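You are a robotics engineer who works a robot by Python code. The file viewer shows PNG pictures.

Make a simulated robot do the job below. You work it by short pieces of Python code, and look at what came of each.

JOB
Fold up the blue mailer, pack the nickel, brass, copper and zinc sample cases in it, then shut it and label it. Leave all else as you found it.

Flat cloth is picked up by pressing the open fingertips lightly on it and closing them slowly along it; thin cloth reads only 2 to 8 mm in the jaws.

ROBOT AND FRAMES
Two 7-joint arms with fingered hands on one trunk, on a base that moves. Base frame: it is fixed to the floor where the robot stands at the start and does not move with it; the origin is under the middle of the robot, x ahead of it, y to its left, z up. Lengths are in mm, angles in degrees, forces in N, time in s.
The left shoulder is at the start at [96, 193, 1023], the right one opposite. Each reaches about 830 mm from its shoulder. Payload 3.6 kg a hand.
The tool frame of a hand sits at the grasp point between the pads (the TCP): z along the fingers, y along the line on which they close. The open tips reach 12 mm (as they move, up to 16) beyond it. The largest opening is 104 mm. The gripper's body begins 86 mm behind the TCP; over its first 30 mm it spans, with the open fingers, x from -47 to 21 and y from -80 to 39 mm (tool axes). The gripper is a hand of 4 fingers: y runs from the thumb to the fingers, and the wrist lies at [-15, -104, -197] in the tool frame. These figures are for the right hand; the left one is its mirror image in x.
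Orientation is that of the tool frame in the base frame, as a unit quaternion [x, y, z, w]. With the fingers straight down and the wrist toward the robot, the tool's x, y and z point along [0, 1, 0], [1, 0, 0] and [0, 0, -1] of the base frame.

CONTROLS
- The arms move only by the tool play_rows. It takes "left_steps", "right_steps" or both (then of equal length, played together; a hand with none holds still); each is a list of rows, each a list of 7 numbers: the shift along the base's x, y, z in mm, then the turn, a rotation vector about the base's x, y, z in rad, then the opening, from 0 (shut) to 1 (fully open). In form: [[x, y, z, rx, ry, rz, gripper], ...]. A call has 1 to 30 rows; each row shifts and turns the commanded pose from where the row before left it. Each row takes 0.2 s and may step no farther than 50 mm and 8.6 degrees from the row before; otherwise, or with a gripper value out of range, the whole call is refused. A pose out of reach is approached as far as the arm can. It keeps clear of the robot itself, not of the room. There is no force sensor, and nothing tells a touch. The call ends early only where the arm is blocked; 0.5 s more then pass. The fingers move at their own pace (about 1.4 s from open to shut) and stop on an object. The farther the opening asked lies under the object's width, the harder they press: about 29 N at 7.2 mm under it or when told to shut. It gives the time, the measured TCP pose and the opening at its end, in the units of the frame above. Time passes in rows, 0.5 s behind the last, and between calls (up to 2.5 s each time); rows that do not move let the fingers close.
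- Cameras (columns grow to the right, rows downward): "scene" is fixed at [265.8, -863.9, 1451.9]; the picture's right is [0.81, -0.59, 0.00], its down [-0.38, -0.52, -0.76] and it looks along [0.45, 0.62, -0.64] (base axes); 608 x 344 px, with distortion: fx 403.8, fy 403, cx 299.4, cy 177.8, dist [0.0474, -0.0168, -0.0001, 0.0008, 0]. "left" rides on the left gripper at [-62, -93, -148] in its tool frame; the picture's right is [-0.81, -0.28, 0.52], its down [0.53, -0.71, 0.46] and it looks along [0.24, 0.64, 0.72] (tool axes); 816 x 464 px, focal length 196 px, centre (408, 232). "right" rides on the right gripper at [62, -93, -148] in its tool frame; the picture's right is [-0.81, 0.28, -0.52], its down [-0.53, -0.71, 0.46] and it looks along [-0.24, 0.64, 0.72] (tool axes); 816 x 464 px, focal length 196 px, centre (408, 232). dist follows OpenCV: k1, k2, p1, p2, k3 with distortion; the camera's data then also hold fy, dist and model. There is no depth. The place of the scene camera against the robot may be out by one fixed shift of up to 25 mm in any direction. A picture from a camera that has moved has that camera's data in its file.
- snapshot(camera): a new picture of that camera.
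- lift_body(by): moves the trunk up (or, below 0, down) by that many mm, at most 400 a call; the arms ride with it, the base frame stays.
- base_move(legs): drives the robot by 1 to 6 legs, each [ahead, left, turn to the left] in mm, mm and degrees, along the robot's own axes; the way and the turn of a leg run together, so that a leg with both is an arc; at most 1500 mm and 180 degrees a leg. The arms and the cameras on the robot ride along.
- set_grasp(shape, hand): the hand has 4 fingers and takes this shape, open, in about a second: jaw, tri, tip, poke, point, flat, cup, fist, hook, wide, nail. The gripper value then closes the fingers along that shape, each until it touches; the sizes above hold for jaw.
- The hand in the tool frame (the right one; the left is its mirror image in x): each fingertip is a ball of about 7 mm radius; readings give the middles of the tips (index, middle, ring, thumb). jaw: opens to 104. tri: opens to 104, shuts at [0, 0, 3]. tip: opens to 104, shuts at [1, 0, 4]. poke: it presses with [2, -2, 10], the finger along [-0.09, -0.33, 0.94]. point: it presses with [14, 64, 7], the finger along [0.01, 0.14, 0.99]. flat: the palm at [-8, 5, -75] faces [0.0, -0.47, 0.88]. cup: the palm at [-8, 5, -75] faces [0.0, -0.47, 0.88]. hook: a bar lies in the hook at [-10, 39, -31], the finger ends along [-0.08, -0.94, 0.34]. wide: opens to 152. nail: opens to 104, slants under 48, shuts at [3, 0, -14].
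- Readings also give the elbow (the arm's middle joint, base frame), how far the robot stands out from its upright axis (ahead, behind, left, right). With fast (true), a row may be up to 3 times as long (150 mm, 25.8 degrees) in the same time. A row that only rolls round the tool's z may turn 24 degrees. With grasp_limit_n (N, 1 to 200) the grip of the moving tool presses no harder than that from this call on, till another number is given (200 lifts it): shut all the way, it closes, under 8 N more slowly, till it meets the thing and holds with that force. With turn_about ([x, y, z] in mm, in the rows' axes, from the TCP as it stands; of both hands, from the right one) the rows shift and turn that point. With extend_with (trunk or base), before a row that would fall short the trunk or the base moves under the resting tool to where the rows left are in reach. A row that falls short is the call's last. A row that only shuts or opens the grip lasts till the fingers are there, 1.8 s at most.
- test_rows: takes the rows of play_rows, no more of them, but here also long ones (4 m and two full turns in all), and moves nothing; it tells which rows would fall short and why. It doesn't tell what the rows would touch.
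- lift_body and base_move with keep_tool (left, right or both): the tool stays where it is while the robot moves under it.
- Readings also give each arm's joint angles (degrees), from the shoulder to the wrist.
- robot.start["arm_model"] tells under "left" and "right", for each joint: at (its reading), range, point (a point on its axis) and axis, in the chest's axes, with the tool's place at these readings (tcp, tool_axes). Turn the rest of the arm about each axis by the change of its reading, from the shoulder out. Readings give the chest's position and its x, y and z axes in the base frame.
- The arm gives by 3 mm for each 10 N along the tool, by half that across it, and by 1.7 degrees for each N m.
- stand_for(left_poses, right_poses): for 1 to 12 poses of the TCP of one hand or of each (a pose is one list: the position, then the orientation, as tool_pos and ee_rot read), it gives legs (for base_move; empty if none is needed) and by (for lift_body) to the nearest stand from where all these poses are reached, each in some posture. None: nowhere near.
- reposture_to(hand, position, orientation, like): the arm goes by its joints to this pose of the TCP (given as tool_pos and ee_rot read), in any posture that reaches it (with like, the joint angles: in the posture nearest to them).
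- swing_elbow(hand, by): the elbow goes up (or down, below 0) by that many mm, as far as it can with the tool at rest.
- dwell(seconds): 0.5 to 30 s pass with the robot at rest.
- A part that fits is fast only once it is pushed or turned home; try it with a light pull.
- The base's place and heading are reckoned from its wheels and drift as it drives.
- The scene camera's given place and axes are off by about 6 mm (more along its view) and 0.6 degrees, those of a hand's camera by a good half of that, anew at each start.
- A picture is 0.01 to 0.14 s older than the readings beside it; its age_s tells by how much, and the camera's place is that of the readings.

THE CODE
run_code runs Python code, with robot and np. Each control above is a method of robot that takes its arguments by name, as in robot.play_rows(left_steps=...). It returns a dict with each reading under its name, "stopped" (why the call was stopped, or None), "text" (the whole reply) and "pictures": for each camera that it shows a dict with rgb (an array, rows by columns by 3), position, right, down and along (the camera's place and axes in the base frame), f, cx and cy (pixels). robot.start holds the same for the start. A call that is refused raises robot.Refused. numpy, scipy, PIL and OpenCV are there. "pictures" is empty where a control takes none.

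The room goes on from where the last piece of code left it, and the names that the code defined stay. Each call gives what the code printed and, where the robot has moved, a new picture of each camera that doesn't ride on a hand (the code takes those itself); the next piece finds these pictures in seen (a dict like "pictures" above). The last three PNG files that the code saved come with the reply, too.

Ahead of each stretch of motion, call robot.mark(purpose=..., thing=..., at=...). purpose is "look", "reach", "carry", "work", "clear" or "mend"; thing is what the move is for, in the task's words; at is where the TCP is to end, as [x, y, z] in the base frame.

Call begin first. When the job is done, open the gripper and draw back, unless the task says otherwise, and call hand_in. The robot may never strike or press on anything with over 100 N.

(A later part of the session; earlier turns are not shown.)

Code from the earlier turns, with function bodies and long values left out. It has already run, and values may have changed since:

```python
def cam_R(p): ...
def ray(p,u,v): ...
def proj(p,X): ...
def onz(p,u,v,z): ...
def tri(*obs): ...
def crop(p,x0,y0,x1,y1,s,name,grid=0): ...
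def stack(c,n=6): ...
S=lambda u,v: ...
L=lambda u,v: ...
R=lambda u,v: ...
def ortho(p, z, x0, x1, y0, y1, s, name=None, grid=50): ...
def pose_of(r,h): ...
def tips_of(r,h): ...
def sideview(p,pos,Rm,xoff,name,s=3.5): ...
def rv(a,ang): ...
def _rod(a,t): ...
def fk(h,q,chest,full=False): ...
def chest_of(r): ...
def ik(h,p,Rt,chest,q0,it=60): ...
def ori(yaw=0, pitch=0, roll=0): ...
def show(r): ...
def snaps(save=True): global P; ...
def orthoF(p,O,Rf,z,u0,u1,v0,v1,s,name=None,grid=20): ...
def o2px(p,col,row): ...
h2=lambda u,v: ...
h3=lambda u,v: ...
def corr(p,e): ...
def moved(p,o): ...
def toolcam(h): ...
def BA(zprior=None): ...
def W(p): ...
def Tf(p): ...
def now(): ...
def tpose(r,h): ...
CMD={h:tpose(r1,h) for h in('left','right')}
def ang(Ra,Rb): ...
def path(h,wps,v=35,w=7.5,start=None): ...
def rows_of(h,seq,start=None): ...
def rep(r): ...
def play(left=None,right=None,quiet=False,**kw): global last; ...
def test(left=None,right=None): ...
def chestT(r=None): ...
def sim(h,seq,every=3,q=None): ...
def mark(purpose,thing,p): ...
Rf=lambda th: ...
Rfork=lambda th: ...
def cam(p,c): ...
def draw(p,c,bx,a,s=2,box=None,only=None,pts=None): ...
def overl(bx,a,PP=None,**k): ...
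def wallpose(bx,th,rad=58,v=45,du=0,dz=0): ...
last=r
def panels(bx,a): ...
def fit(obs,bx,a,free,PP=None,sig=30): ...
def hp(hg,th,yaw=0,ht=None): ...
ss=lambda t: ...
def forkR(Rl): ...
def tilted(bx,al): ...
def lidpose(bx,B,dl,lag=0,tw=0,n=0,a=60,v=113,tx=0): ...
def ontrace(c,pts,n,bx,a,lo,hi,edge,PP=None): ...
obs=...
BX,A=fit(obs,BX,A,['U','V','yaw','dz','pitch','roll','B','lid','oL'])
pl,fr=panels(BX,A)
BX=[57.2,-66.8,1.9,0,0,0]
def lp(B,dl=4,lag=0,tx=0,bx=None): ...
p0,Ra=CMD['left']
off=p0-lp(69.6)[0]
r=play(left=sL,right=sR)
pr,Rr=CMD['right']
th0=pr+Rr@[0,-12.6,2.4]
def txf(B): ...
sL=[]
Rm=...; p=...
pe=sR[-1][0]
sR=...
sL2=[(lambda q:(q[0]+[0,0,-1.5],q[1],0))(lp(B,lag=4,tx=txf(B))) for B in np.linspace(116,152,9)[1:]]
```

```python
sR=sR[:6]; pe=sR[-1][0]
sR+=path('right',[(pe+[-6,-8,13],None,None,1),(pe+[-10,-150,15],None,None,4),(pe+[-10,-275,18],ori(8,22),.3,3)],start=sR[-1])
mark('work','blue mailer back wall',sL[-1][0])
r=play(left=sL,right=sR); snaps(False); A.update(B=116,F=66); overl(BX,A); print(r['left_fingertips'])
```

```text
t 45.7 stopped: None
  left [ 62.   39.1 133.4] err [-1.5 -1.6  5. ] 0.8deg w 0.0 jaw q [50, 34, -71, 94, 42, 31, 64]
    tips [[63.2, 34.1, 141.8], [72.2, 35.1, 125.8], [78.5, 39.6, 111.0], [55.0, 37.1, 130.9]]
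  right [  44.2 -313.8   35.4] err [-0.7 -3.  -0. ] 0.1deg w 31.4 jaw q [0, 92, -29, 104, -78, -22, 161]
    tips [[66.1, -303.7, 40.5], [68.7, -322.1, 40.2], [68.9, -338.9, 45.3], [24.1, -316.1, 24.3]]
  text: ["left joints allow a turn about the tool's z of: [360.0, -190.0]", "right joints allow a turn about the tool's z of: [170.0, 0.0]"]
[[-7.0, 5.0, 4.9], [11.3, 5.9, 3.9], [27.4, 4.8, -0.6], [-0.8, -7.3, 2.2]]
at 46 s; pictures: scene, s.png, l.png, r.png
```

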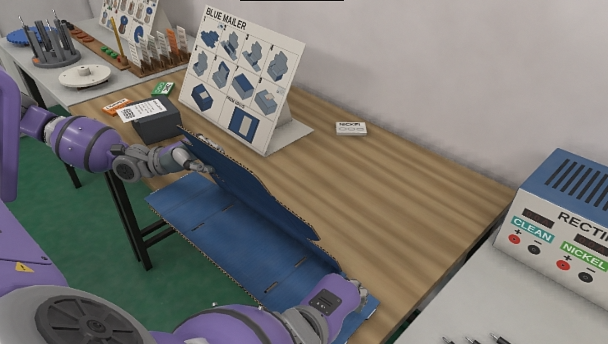

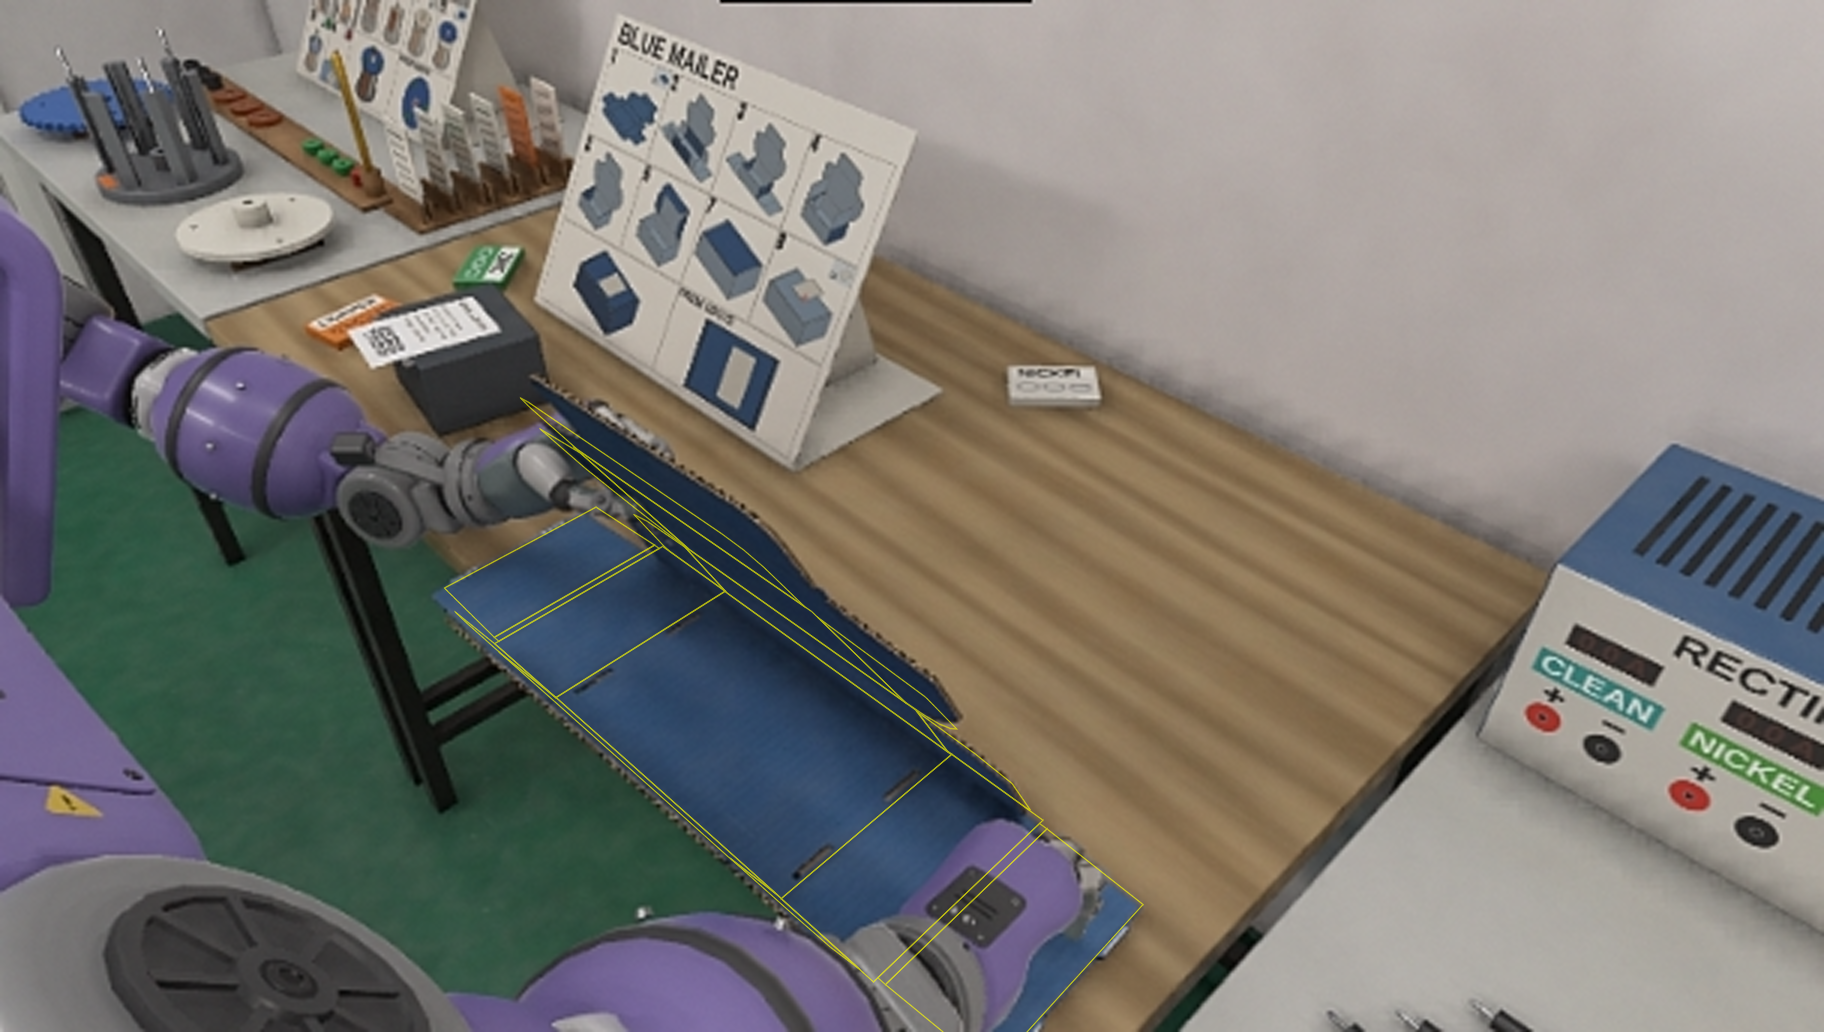

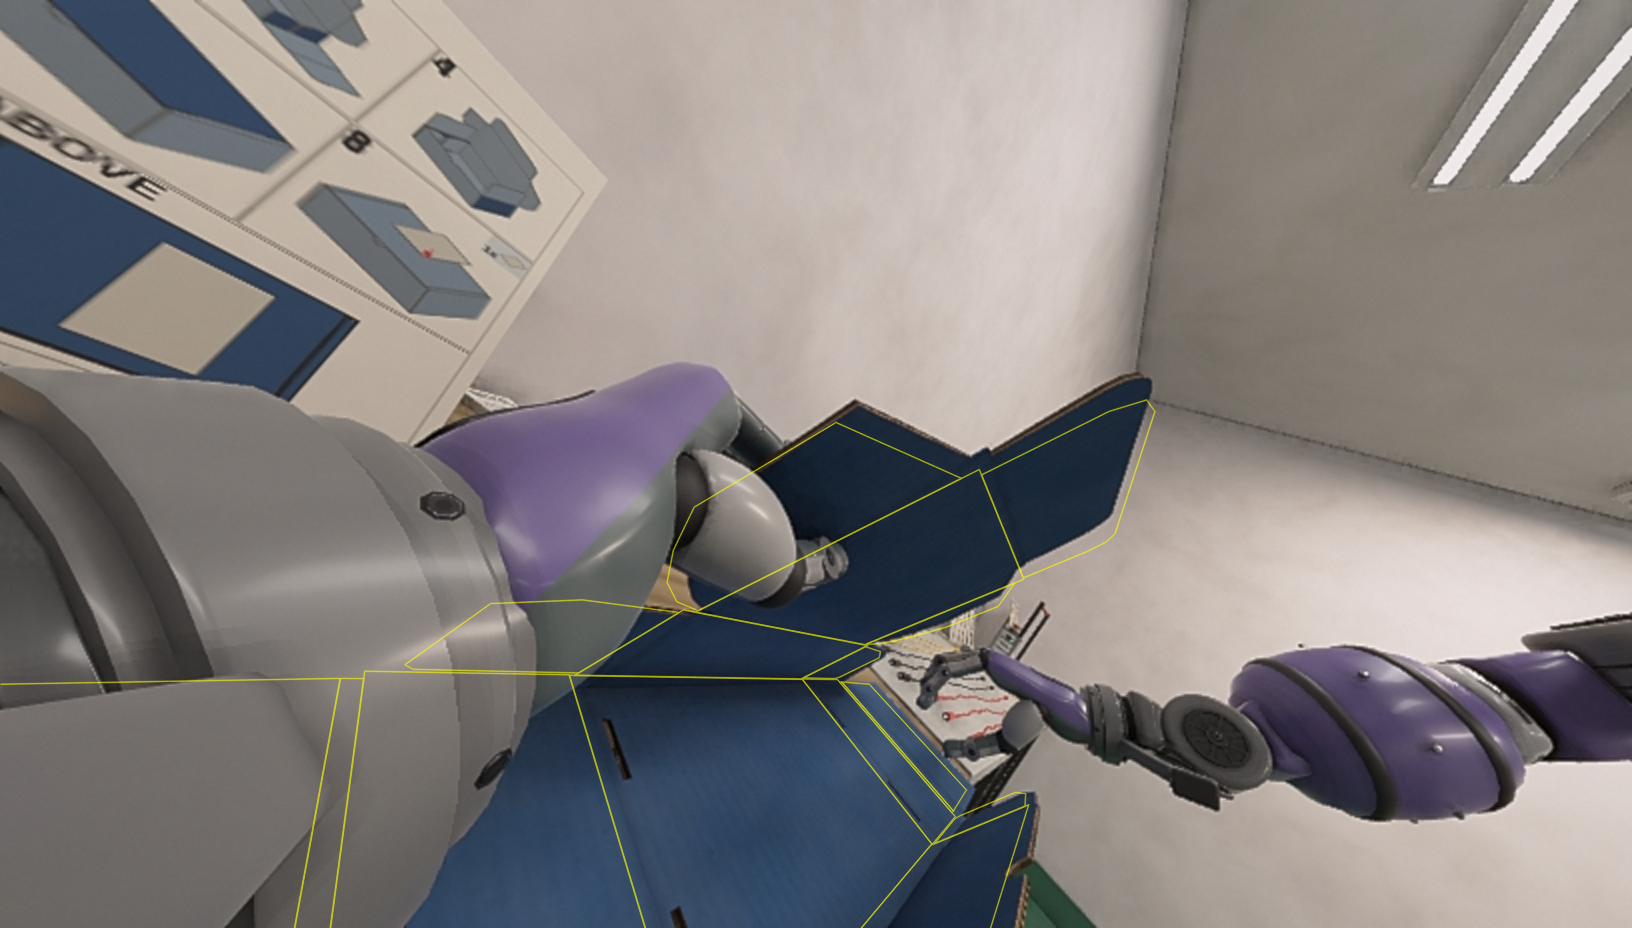

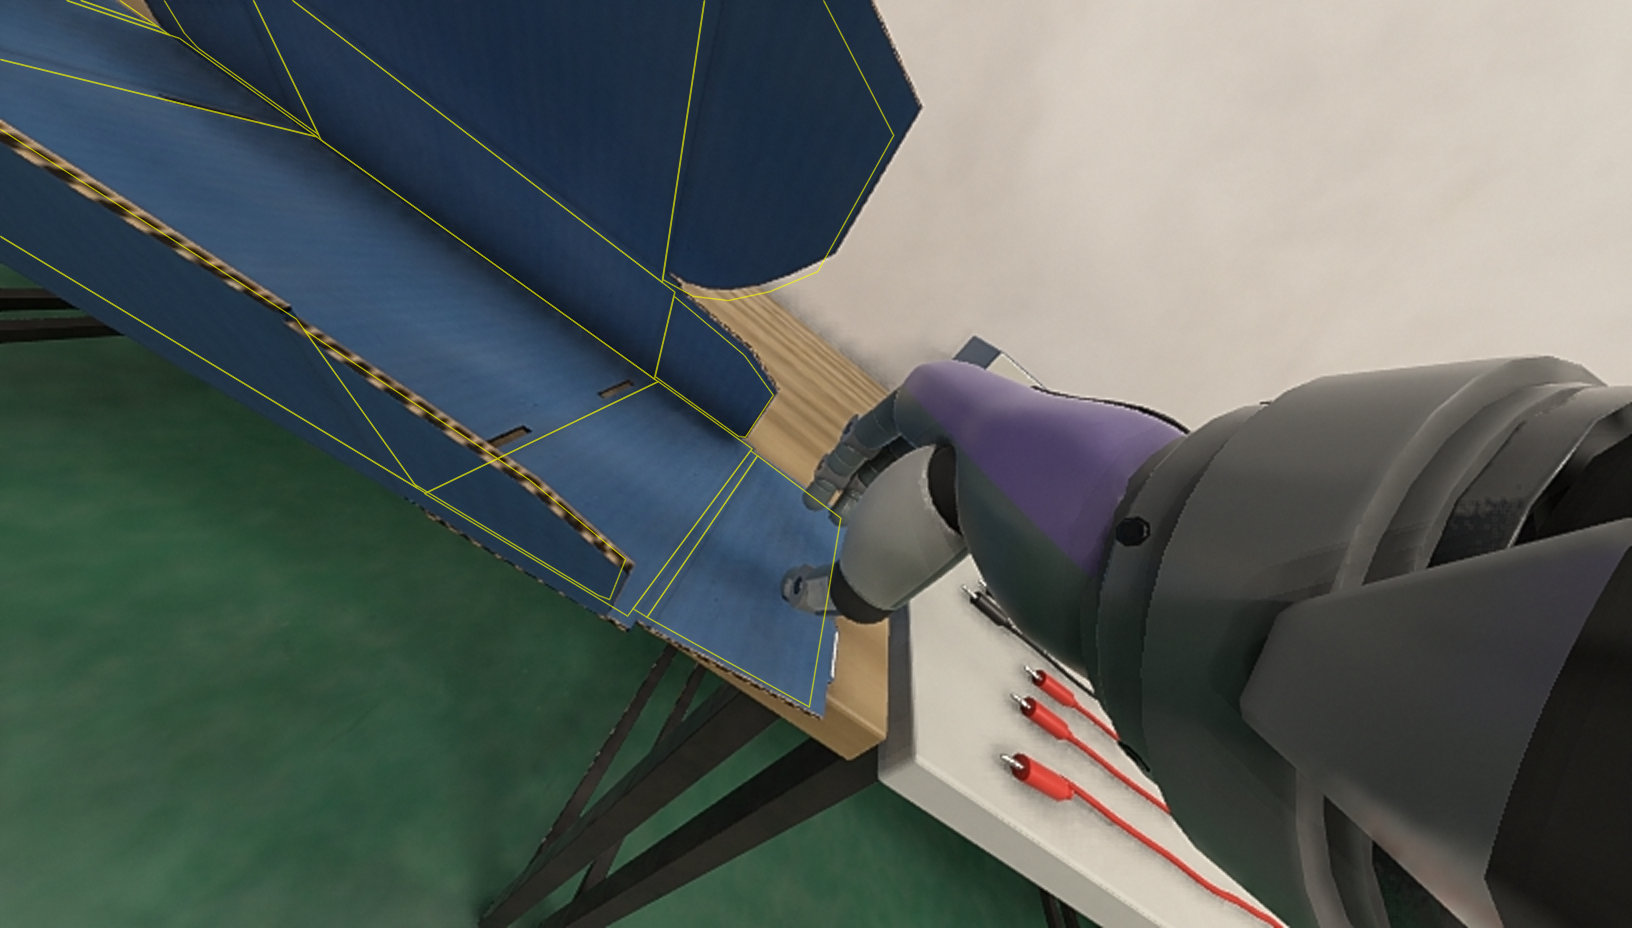

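```python
obs=[('scene','iL',1,(433,595)),('scene','iL',2,(587,510)),('scene','iR',2,(1139,908)),('scene','wR',5,(961,720)),('scene','base',(40.2,-111.5),(901,786)),('scene','base',(-40.2,-111.5),(813,861)),('scene','base',(-40.2,111.5),(594,682)),
('left','wL',5,(856,403)),('left','lid',2,(987,452)),('left','base',(40.2,111.5),(616,750)),('right','wR',5,(921,106)),('right','eBR',3,(777,392)),('right','iR',1,(824,715)),('right','oR',1,(627,629)),('right','base',(40.2,-111.5),(616,389)),('right','eFR',3,(630,568)),('right','F',3,(290,311))]
BX,A=fit(obs,BX,A,['U','V','yaw','dz','pitch','roll','B','lid','F','wL'])
pl,fr=panels(BX,A); p,Rm=tpose(last,'left'); print('tcp in lid',fr['lid'][1].T@(p-fr['lid'][0]), ang(Rm,forkR(fr['lid'][1])))
```

```text
fit [48.7, -69.9, 2.5, 3.1, 0.7, -0.4] {'F': 69.8, 'B': 114.8, 'lid': -0.6, 'oL': -0.0, 'wL': -0.8} res [0.5, 0.9, 0.9, 16.0, 0.6, 0.4, 0.3, 0.1, 1.3, 1.6, 1.0, 0.5, 3.6, 1.3, 0.6, 3.3, 0.6]
tcp in lid [ 64.47528402 107.47180237  -1.89250664] 4.342447370998057
at 46 s; pictures: none, as the robot has not moved
```

```python
def lp(B,dU=0,lag=0,tx=0): return lidpose([48.7+dU,-69.9,2.5,2.5,0,0],B,1,lag=lag,a=64.5,v=107.5,n=-1.5,tx=tx)
def txf(B): return float(np.interp(B,[108,121,136,152,161],[0,6,17,28,33]))
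p0,Ra=CMD['left']; off=p0-lp(115.5)[0]; print(off,ang(Ra,lp(115.5,lag=1,tx=txf(116))[1]))
sL=[]
for t in np.linspace(0,1,9)[1:]:
    B=115.5+37.5*t; p,Rm=lp(B,dU=7*ss((t-.4)/.6),lag=1+2*t,tx=txf(B)); sL.append((p+off*[1-t,1-t,1-.5*t],Rm,0))
sL.append(sL[-1])
test(left=sL)
mark('work','blue mailer back wall',sL[-1][0])
r=play(left=sL); snaps(False); BX=[55,-69.9,2.5,2,0,0]; A.update(B=153,F=68,lid=1); overl(BX,A); print(r['left_fingertips'])
```

```text
[ 3.34124032  2.564924   -3.29400267] 0.7810235049998793
TEST: every row is in reach
left fingertips at the last pose, as now bent (base frame): [[438.0, -258.0, 873.0], [454.0, -255.0, 865.0], [467.0, -247.0, 858.0], [437.0, -250.0, 861.0]]
t 48.0 stopped: None
  left [ 1.5 37.1 73.4] err [-0.5  1.7  6.6] 1.4deg w 2.0 jaw q [62, 36, -87, 87, 14, 40, 58]
    tips [[-2.7, 34.7, 77.2], [13.2, 29.9, 74.3], [30.2, 32.6, 67.8], [-2.0, 38.2, 65.6]]
  right [  44.6 -313.4   35. ] err [-0.4 -2.6 -0.4] 0.3deg w 31.5 jaw q [0, 92, -29, 104, -77, -22, 160]
    tips [[66.5, -303.3, 40.1], [69.0, -321.7, 39.7], [69.1, -338.6, 44.9], [24.5, -315.5, 23.9]]
  text: ["left joints allow a turn about the tool's z of: [360.0, -200.0]"]
[[-5.6, 2.2, 1.3], [9.6, 9.0, 4.0], [27.7, 10.3, 1.3], [0.6, -8.1, 2.8]]
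at 48 s; pictures: scene, s.png, l.png, r.png
```

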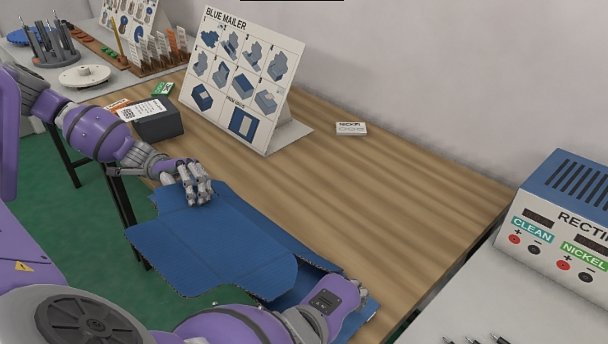

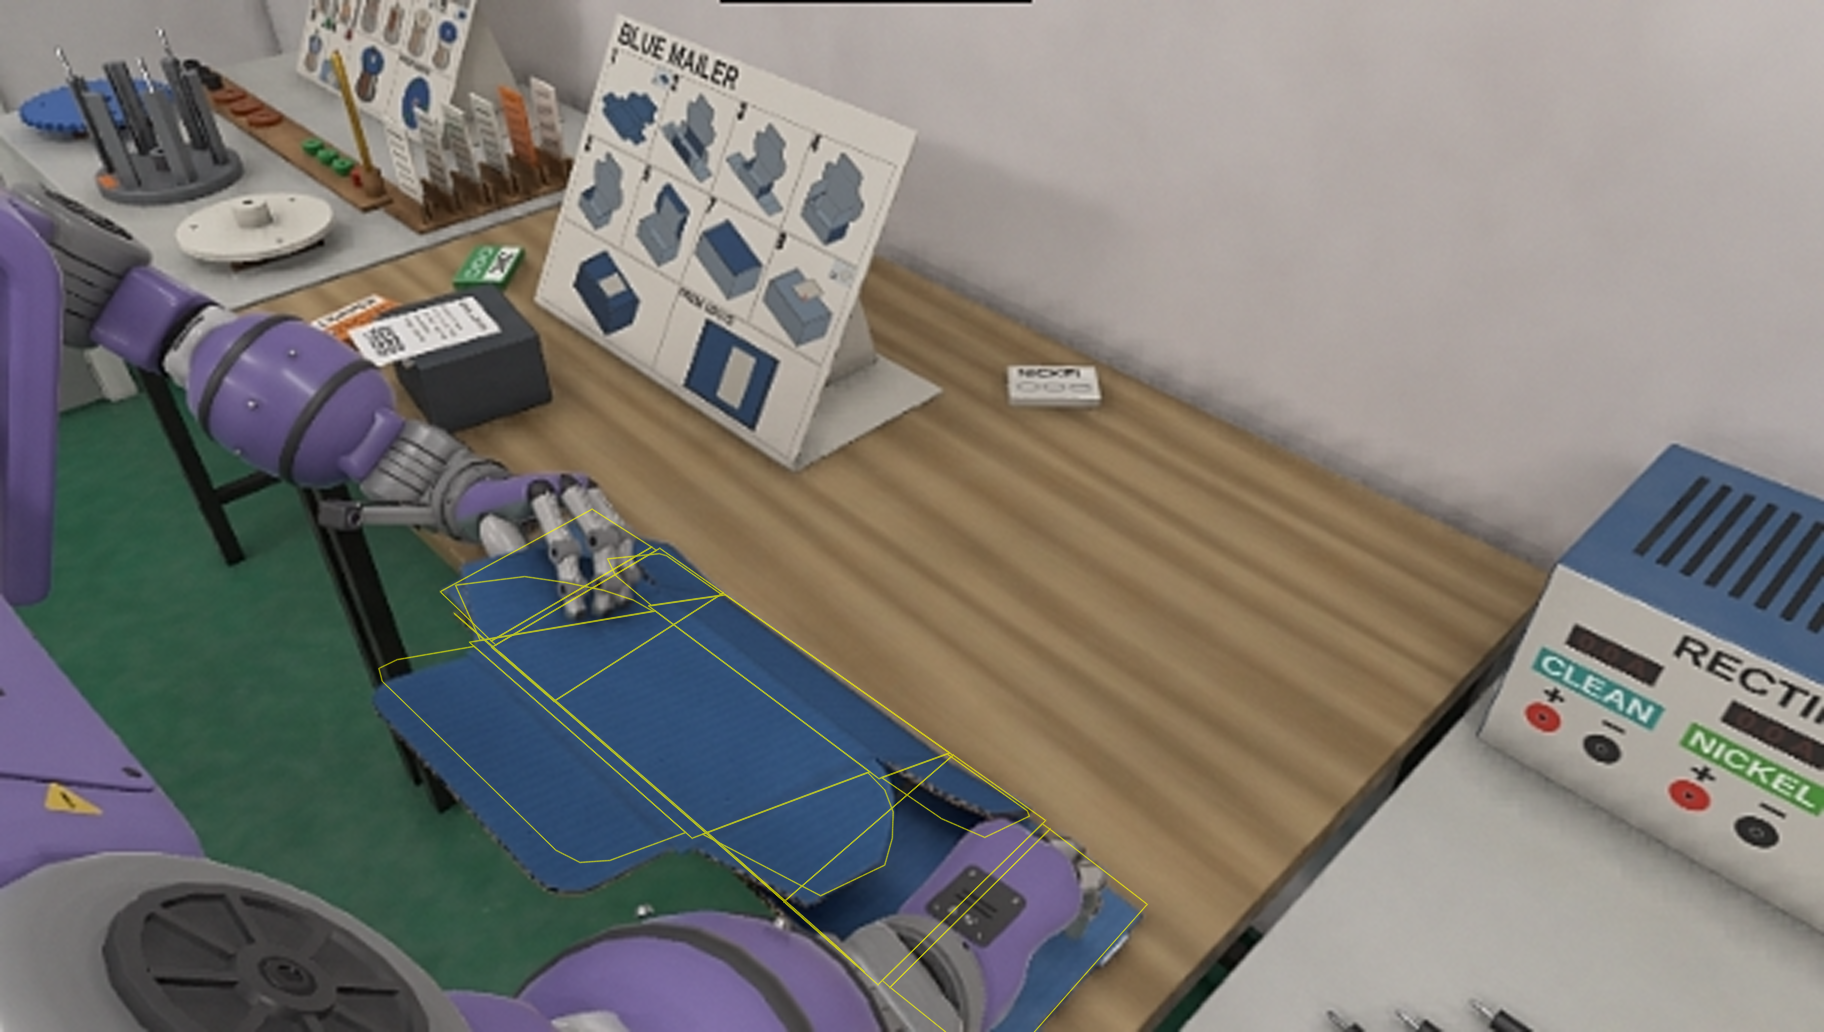

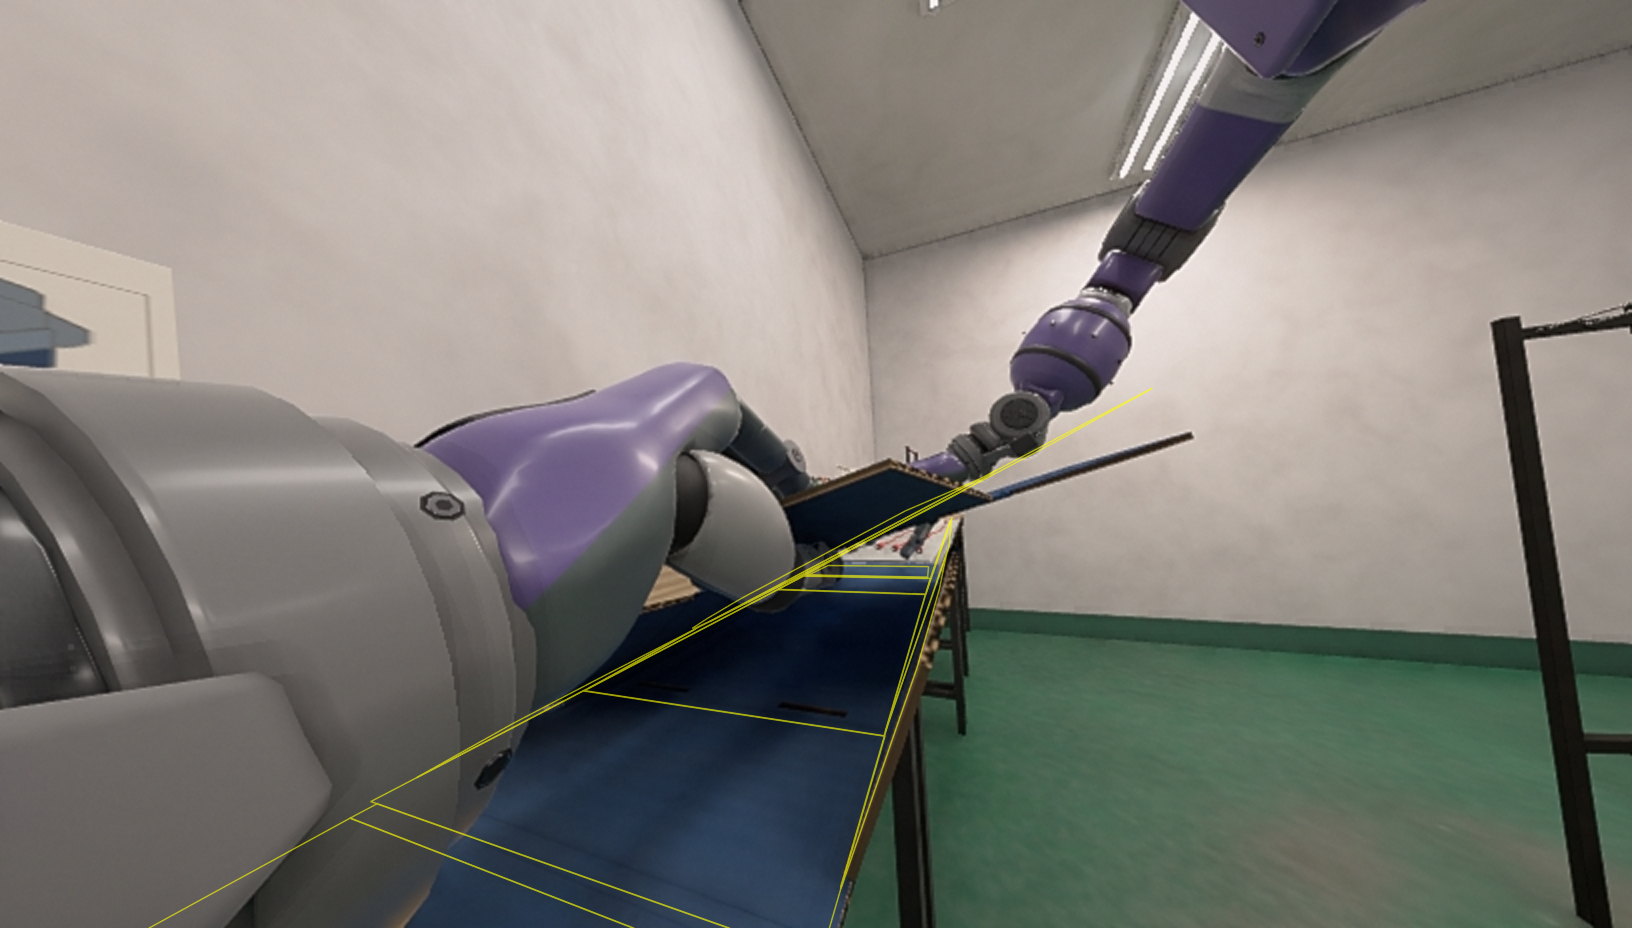

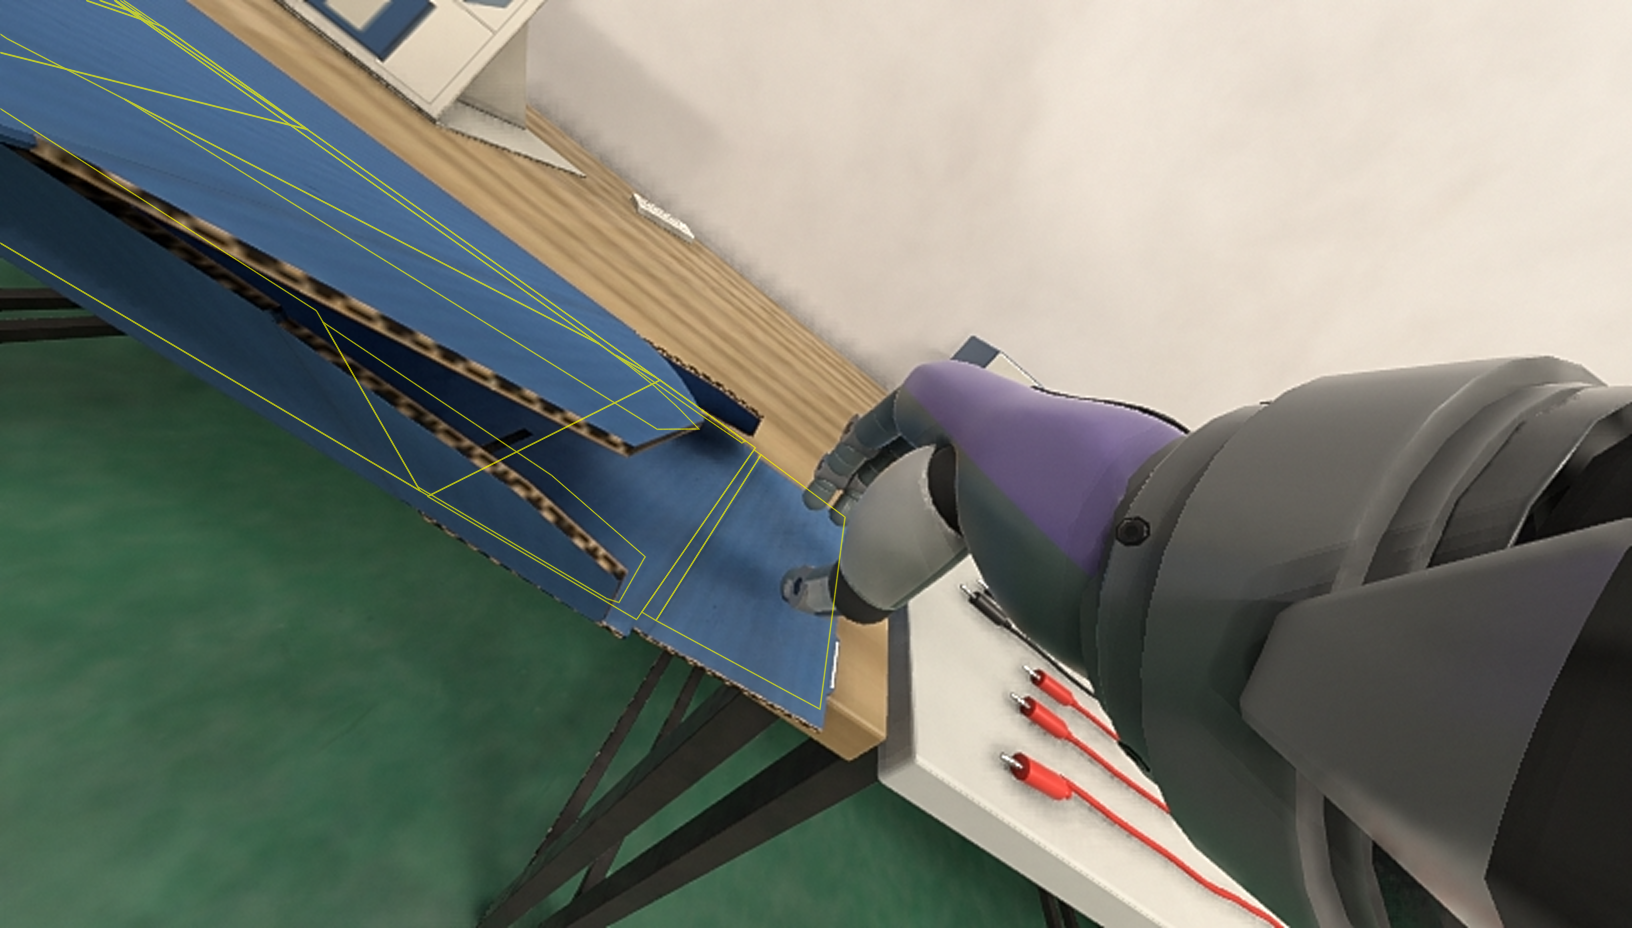

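```python
obs=[('scene','iR',2,(1138,915)),('scene','wR',5,(809,903)),('scene','wR',4,(886,866)),('scene','lid',3,(690,851)),('scene','lid',0,(886,764)),('scene','B',0,(944,757)),('scene','tuck',3,(376,693)),('scene','tuck',5,(553,890)),
('left','wL',5,(891,463)),('left','lid',2,(997,497)),('left','base',(-40.2,111.5),(813,710)),('left','base',(40.2,111.5),(665,686)),('right','wR',5,(630,450)),('right','wR',4,(697,420)),('right','eBR',3,(760,417)),('right','iR',1,(823,728)),('right','oR',1,(622,636)),('right','eFR',3,(622,577)),('right','F',3,(280,318))]
A.update(lid=15,B=142,wL=-20)
BX,A=fit(obs,BX,A,['U','V','yaw','dz','pitch','roll','B','lid','F','wL'])
pl,fr=panels(BX,A); p,Rm=tpose(last,'left'); print('tcp in lid',fr['lid'][1].T@(p-fr['lid'][0]), (forkR(fr['lid'][1]).T@Rm).round(2))
print(pl['F'].round(),pl['lid'].round())
overl(BX,A)
```

```text
fit [50.6, -70.4, 1.9, 3.1, 1.2, 0.5] {'F': 69.8, 'B': 137.2, 'lid': 27.5, 'oL': -0.0, 'wL': -13.9} res [1.3, 2.3, 2.2, 2.1, 6.1, 0.3, 2.4, 2.3, 0.8, 4.9, 3.0, 4.5, 4.1, 4.7, 4.2, 5.5, 0.1, 2.8, 0.7]
tcp in lid [ 66.57569823 109.61266186   0.96597941] [[ 0.97  0.22 -0.1 ]
 [-0.24  0.86 -0.44]
 [-0.01  0.45  0.89]]
[[ -22. -187.    2.]
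 [ -30.   42.    4.]
 [ -58.   40.   76.]
 [ -50. -189.   74.]] [[  73. -177.   56.]
 [  66.   37.   58.]
 [ -78.   31.   94.]
 [ -71. -182.   93.]]
at 48 s; pictures: s.png, l.png, r.png
```

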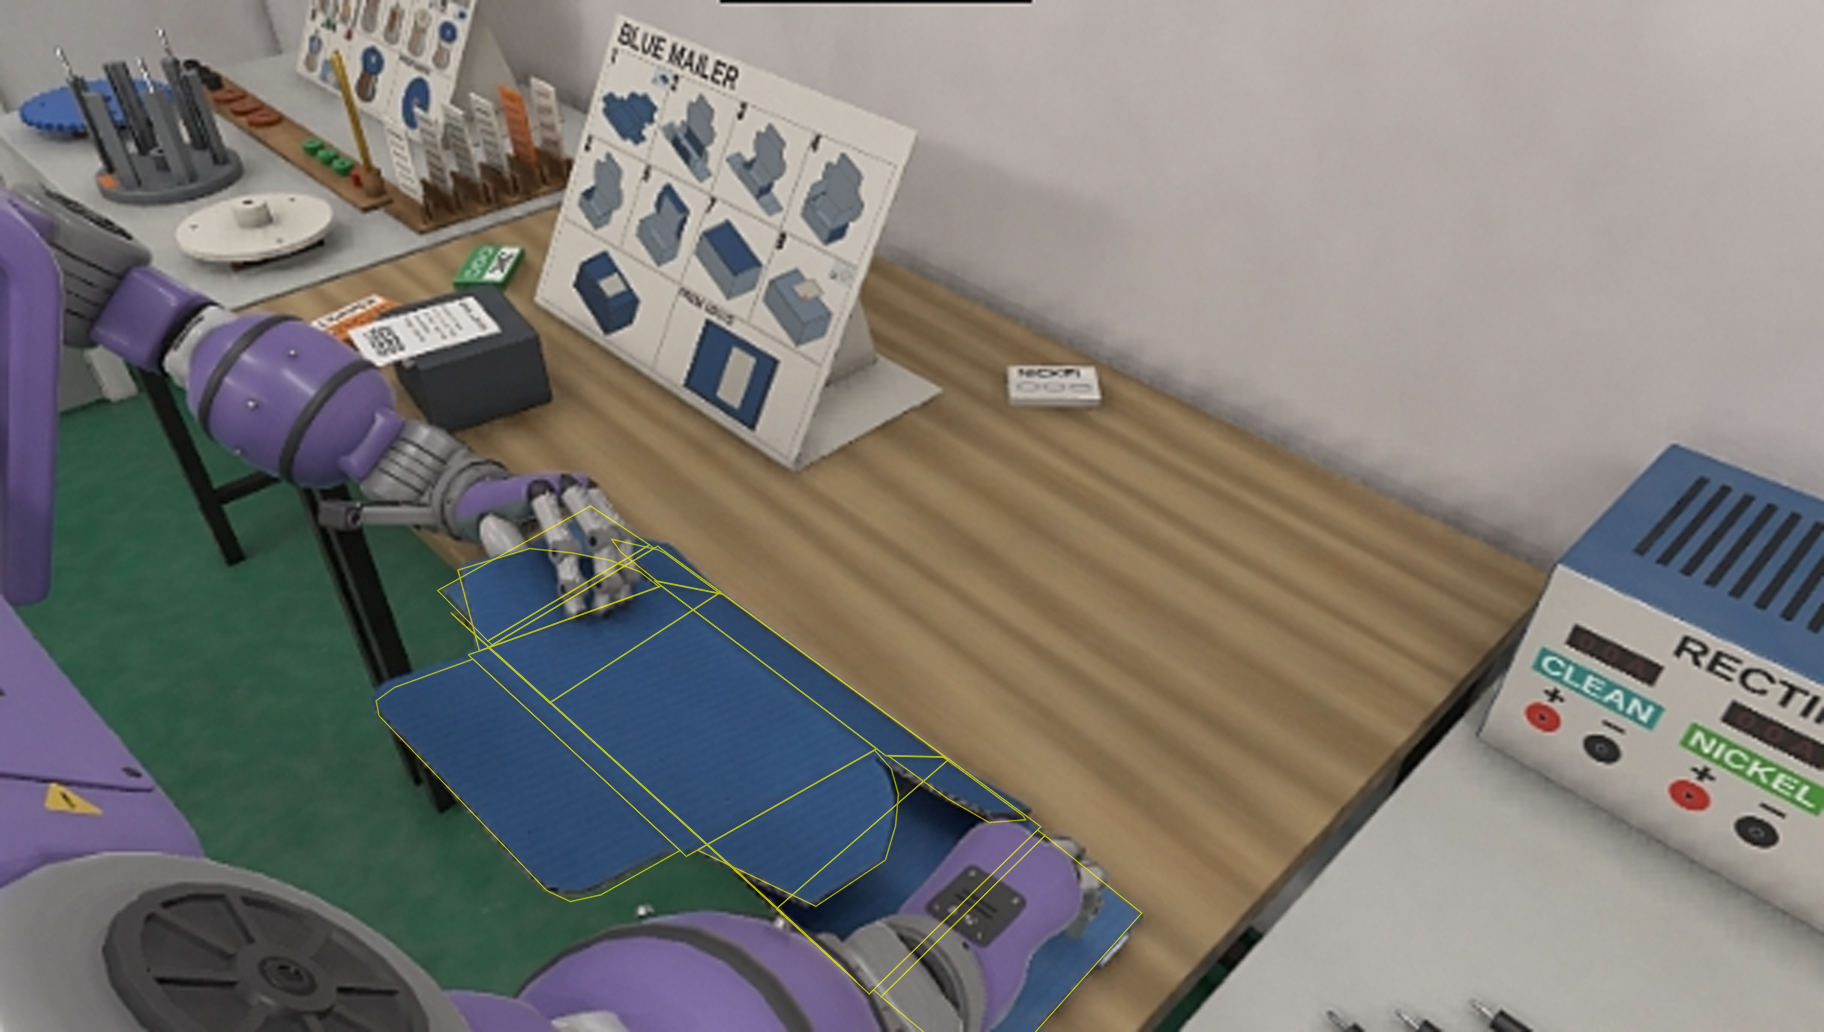

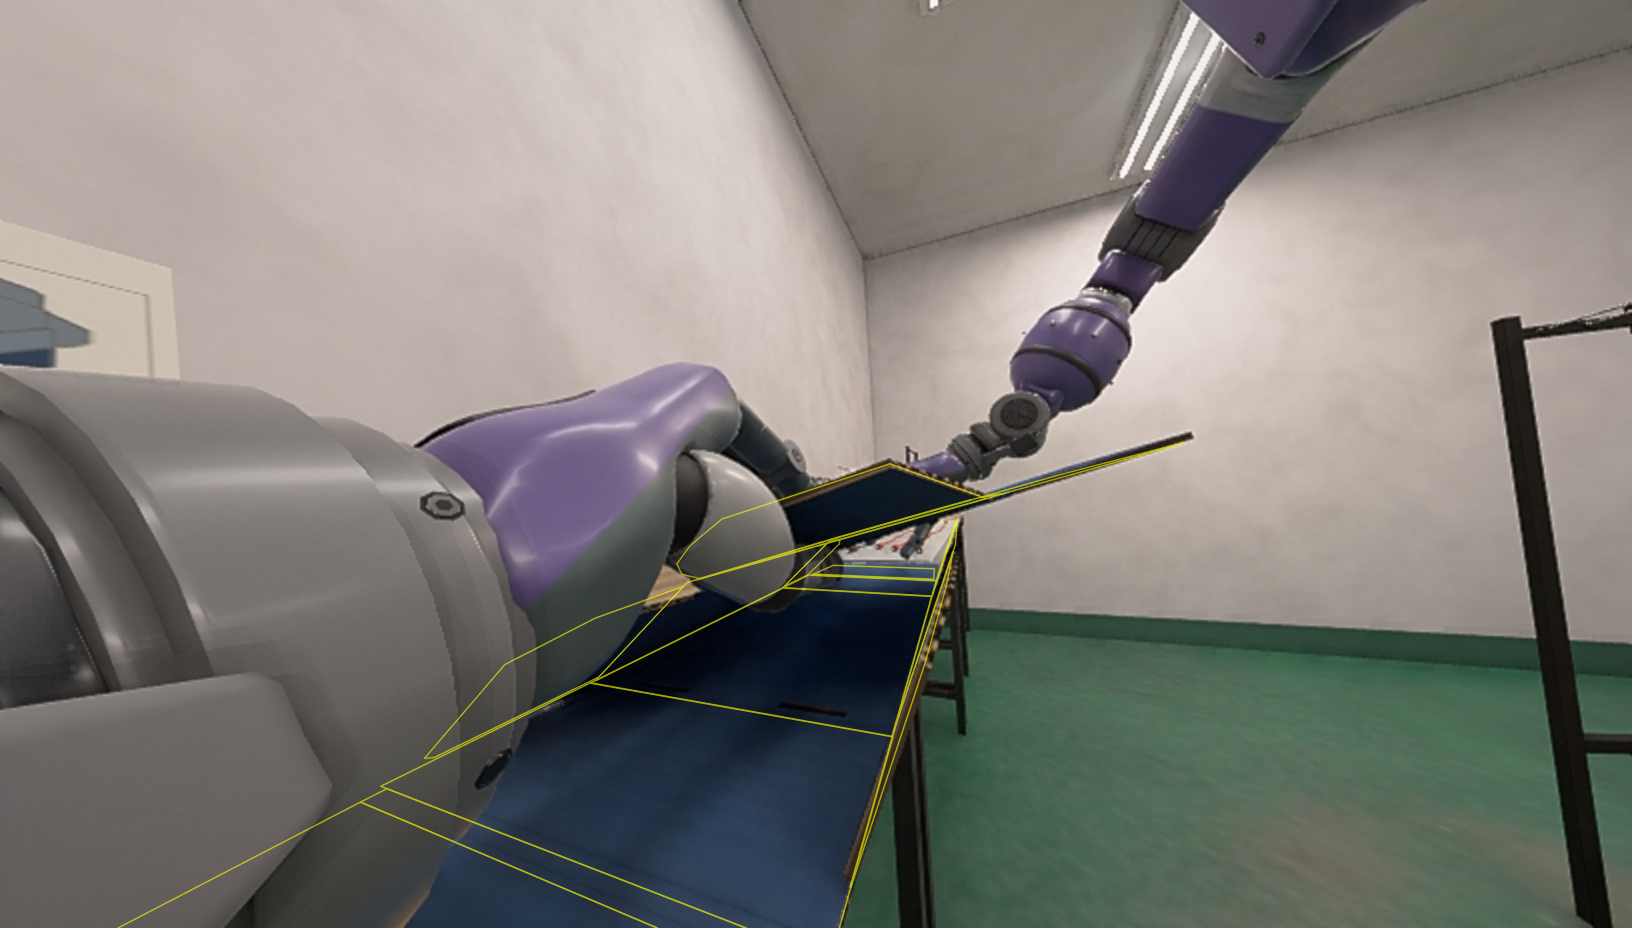

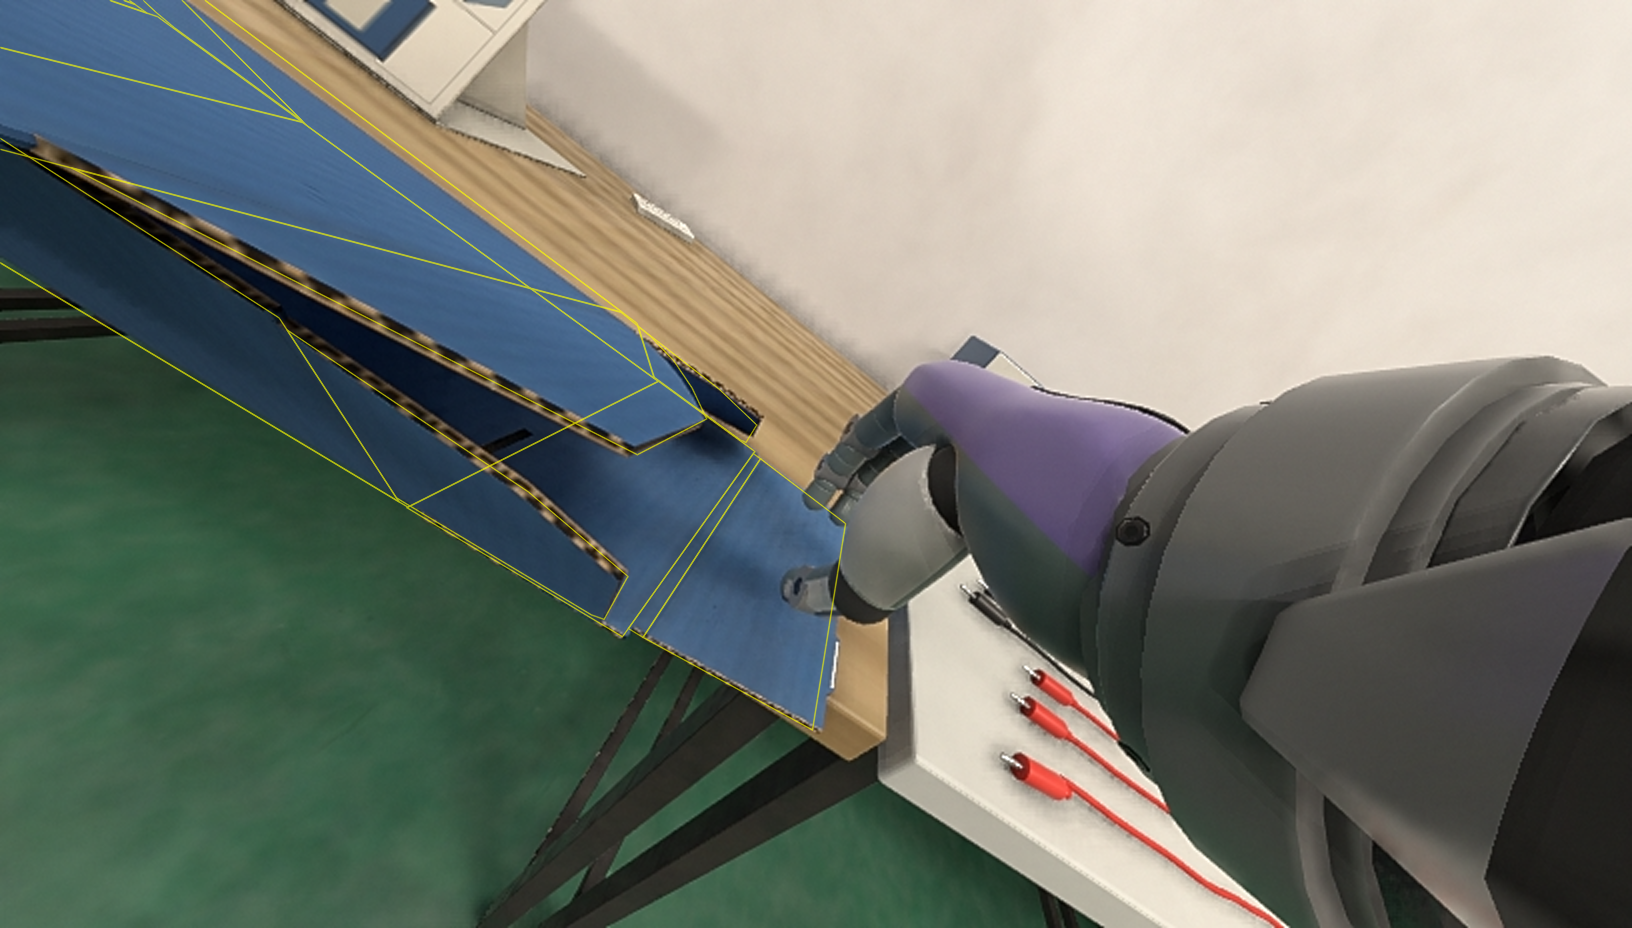

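```python
def lp(B,dl=1,lag=0,tx=0): return lidpose([50.5,-70.2,2.1,2.5,0,0],B,dl,lag=lag,a=65,v=108,n=-1,tx=tx)
p0,Ra=CMD['left']; off=p0-lp(153)[0]; print(off)
sL=[]
for t in np.linspace(0,1,13)[1:]:
    B=153-67*t; p,Rm=lp(B,lag=3*(1-t),tx=txf(B)); sL.append((p+off*max(0,1-2*t)+[0,0,-1.5*min(1,2*t)],Rm,0 if t<.9 else .25))
sL+=[(sL[-1][0],sL[-1][1],.6)]
test(left=sL)
mark('work','blue mailer back wall',sL[-1][0])
r=play(left=sL); snaps(False); BX=[50.5,-70.2,2.1,2,0,0]; A.update(B=82,F=68,lid=1,wL=0); overl(BX,A); print(r['left_fingertips'])
```

```text
[ 5.15031072 -0.54739827 -1.41678988]
TEST: every row is in reach
left fingertips at the last pose, as now bent (base frame): [[573.0, -227.0, 950.0], [579.0, -228.0, 934.0], [579.0, -225.0, 916.0], [562.0, -230.0, 944.0]]
t 53.3 stopped: None
  left [131.4  39.8 144.5] err [-1.6 -1.1  0.5] 0.2deg w 60.6 jaw q [47, 29, -54, 97, 60, 0, 68]
    tips [[168.8, 36.7, 148.4], [168.2, 37.3, 131.0], [169.5, 40.3, 114.7], [92.8, 35.7, 147.1]]
  right [  44.3 -313.5   35.1] err [-0.6 -2.7 -0.3] 0.3deg w 31.5 jaw q [0, 92, -29, 104, -77, -22, 160]
    tips [[66.3, -303.5, 40.2], [68.8, -321.9, 39.8], [68.9, -338.8, 45.0], [24.2, -315.7, 24.0]]
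  text: ["left joints allow a turn about the tool's z of: [100.0, -180.0]"]
[[-6.0, 37.0, 4.4], [11.4, 37.4, 3.8], [27.6, 39.7, 0.9], [-0.4, -38.8, 2.7]]
at 53 s; pictures: scene, s.png, l.png, r.png
```

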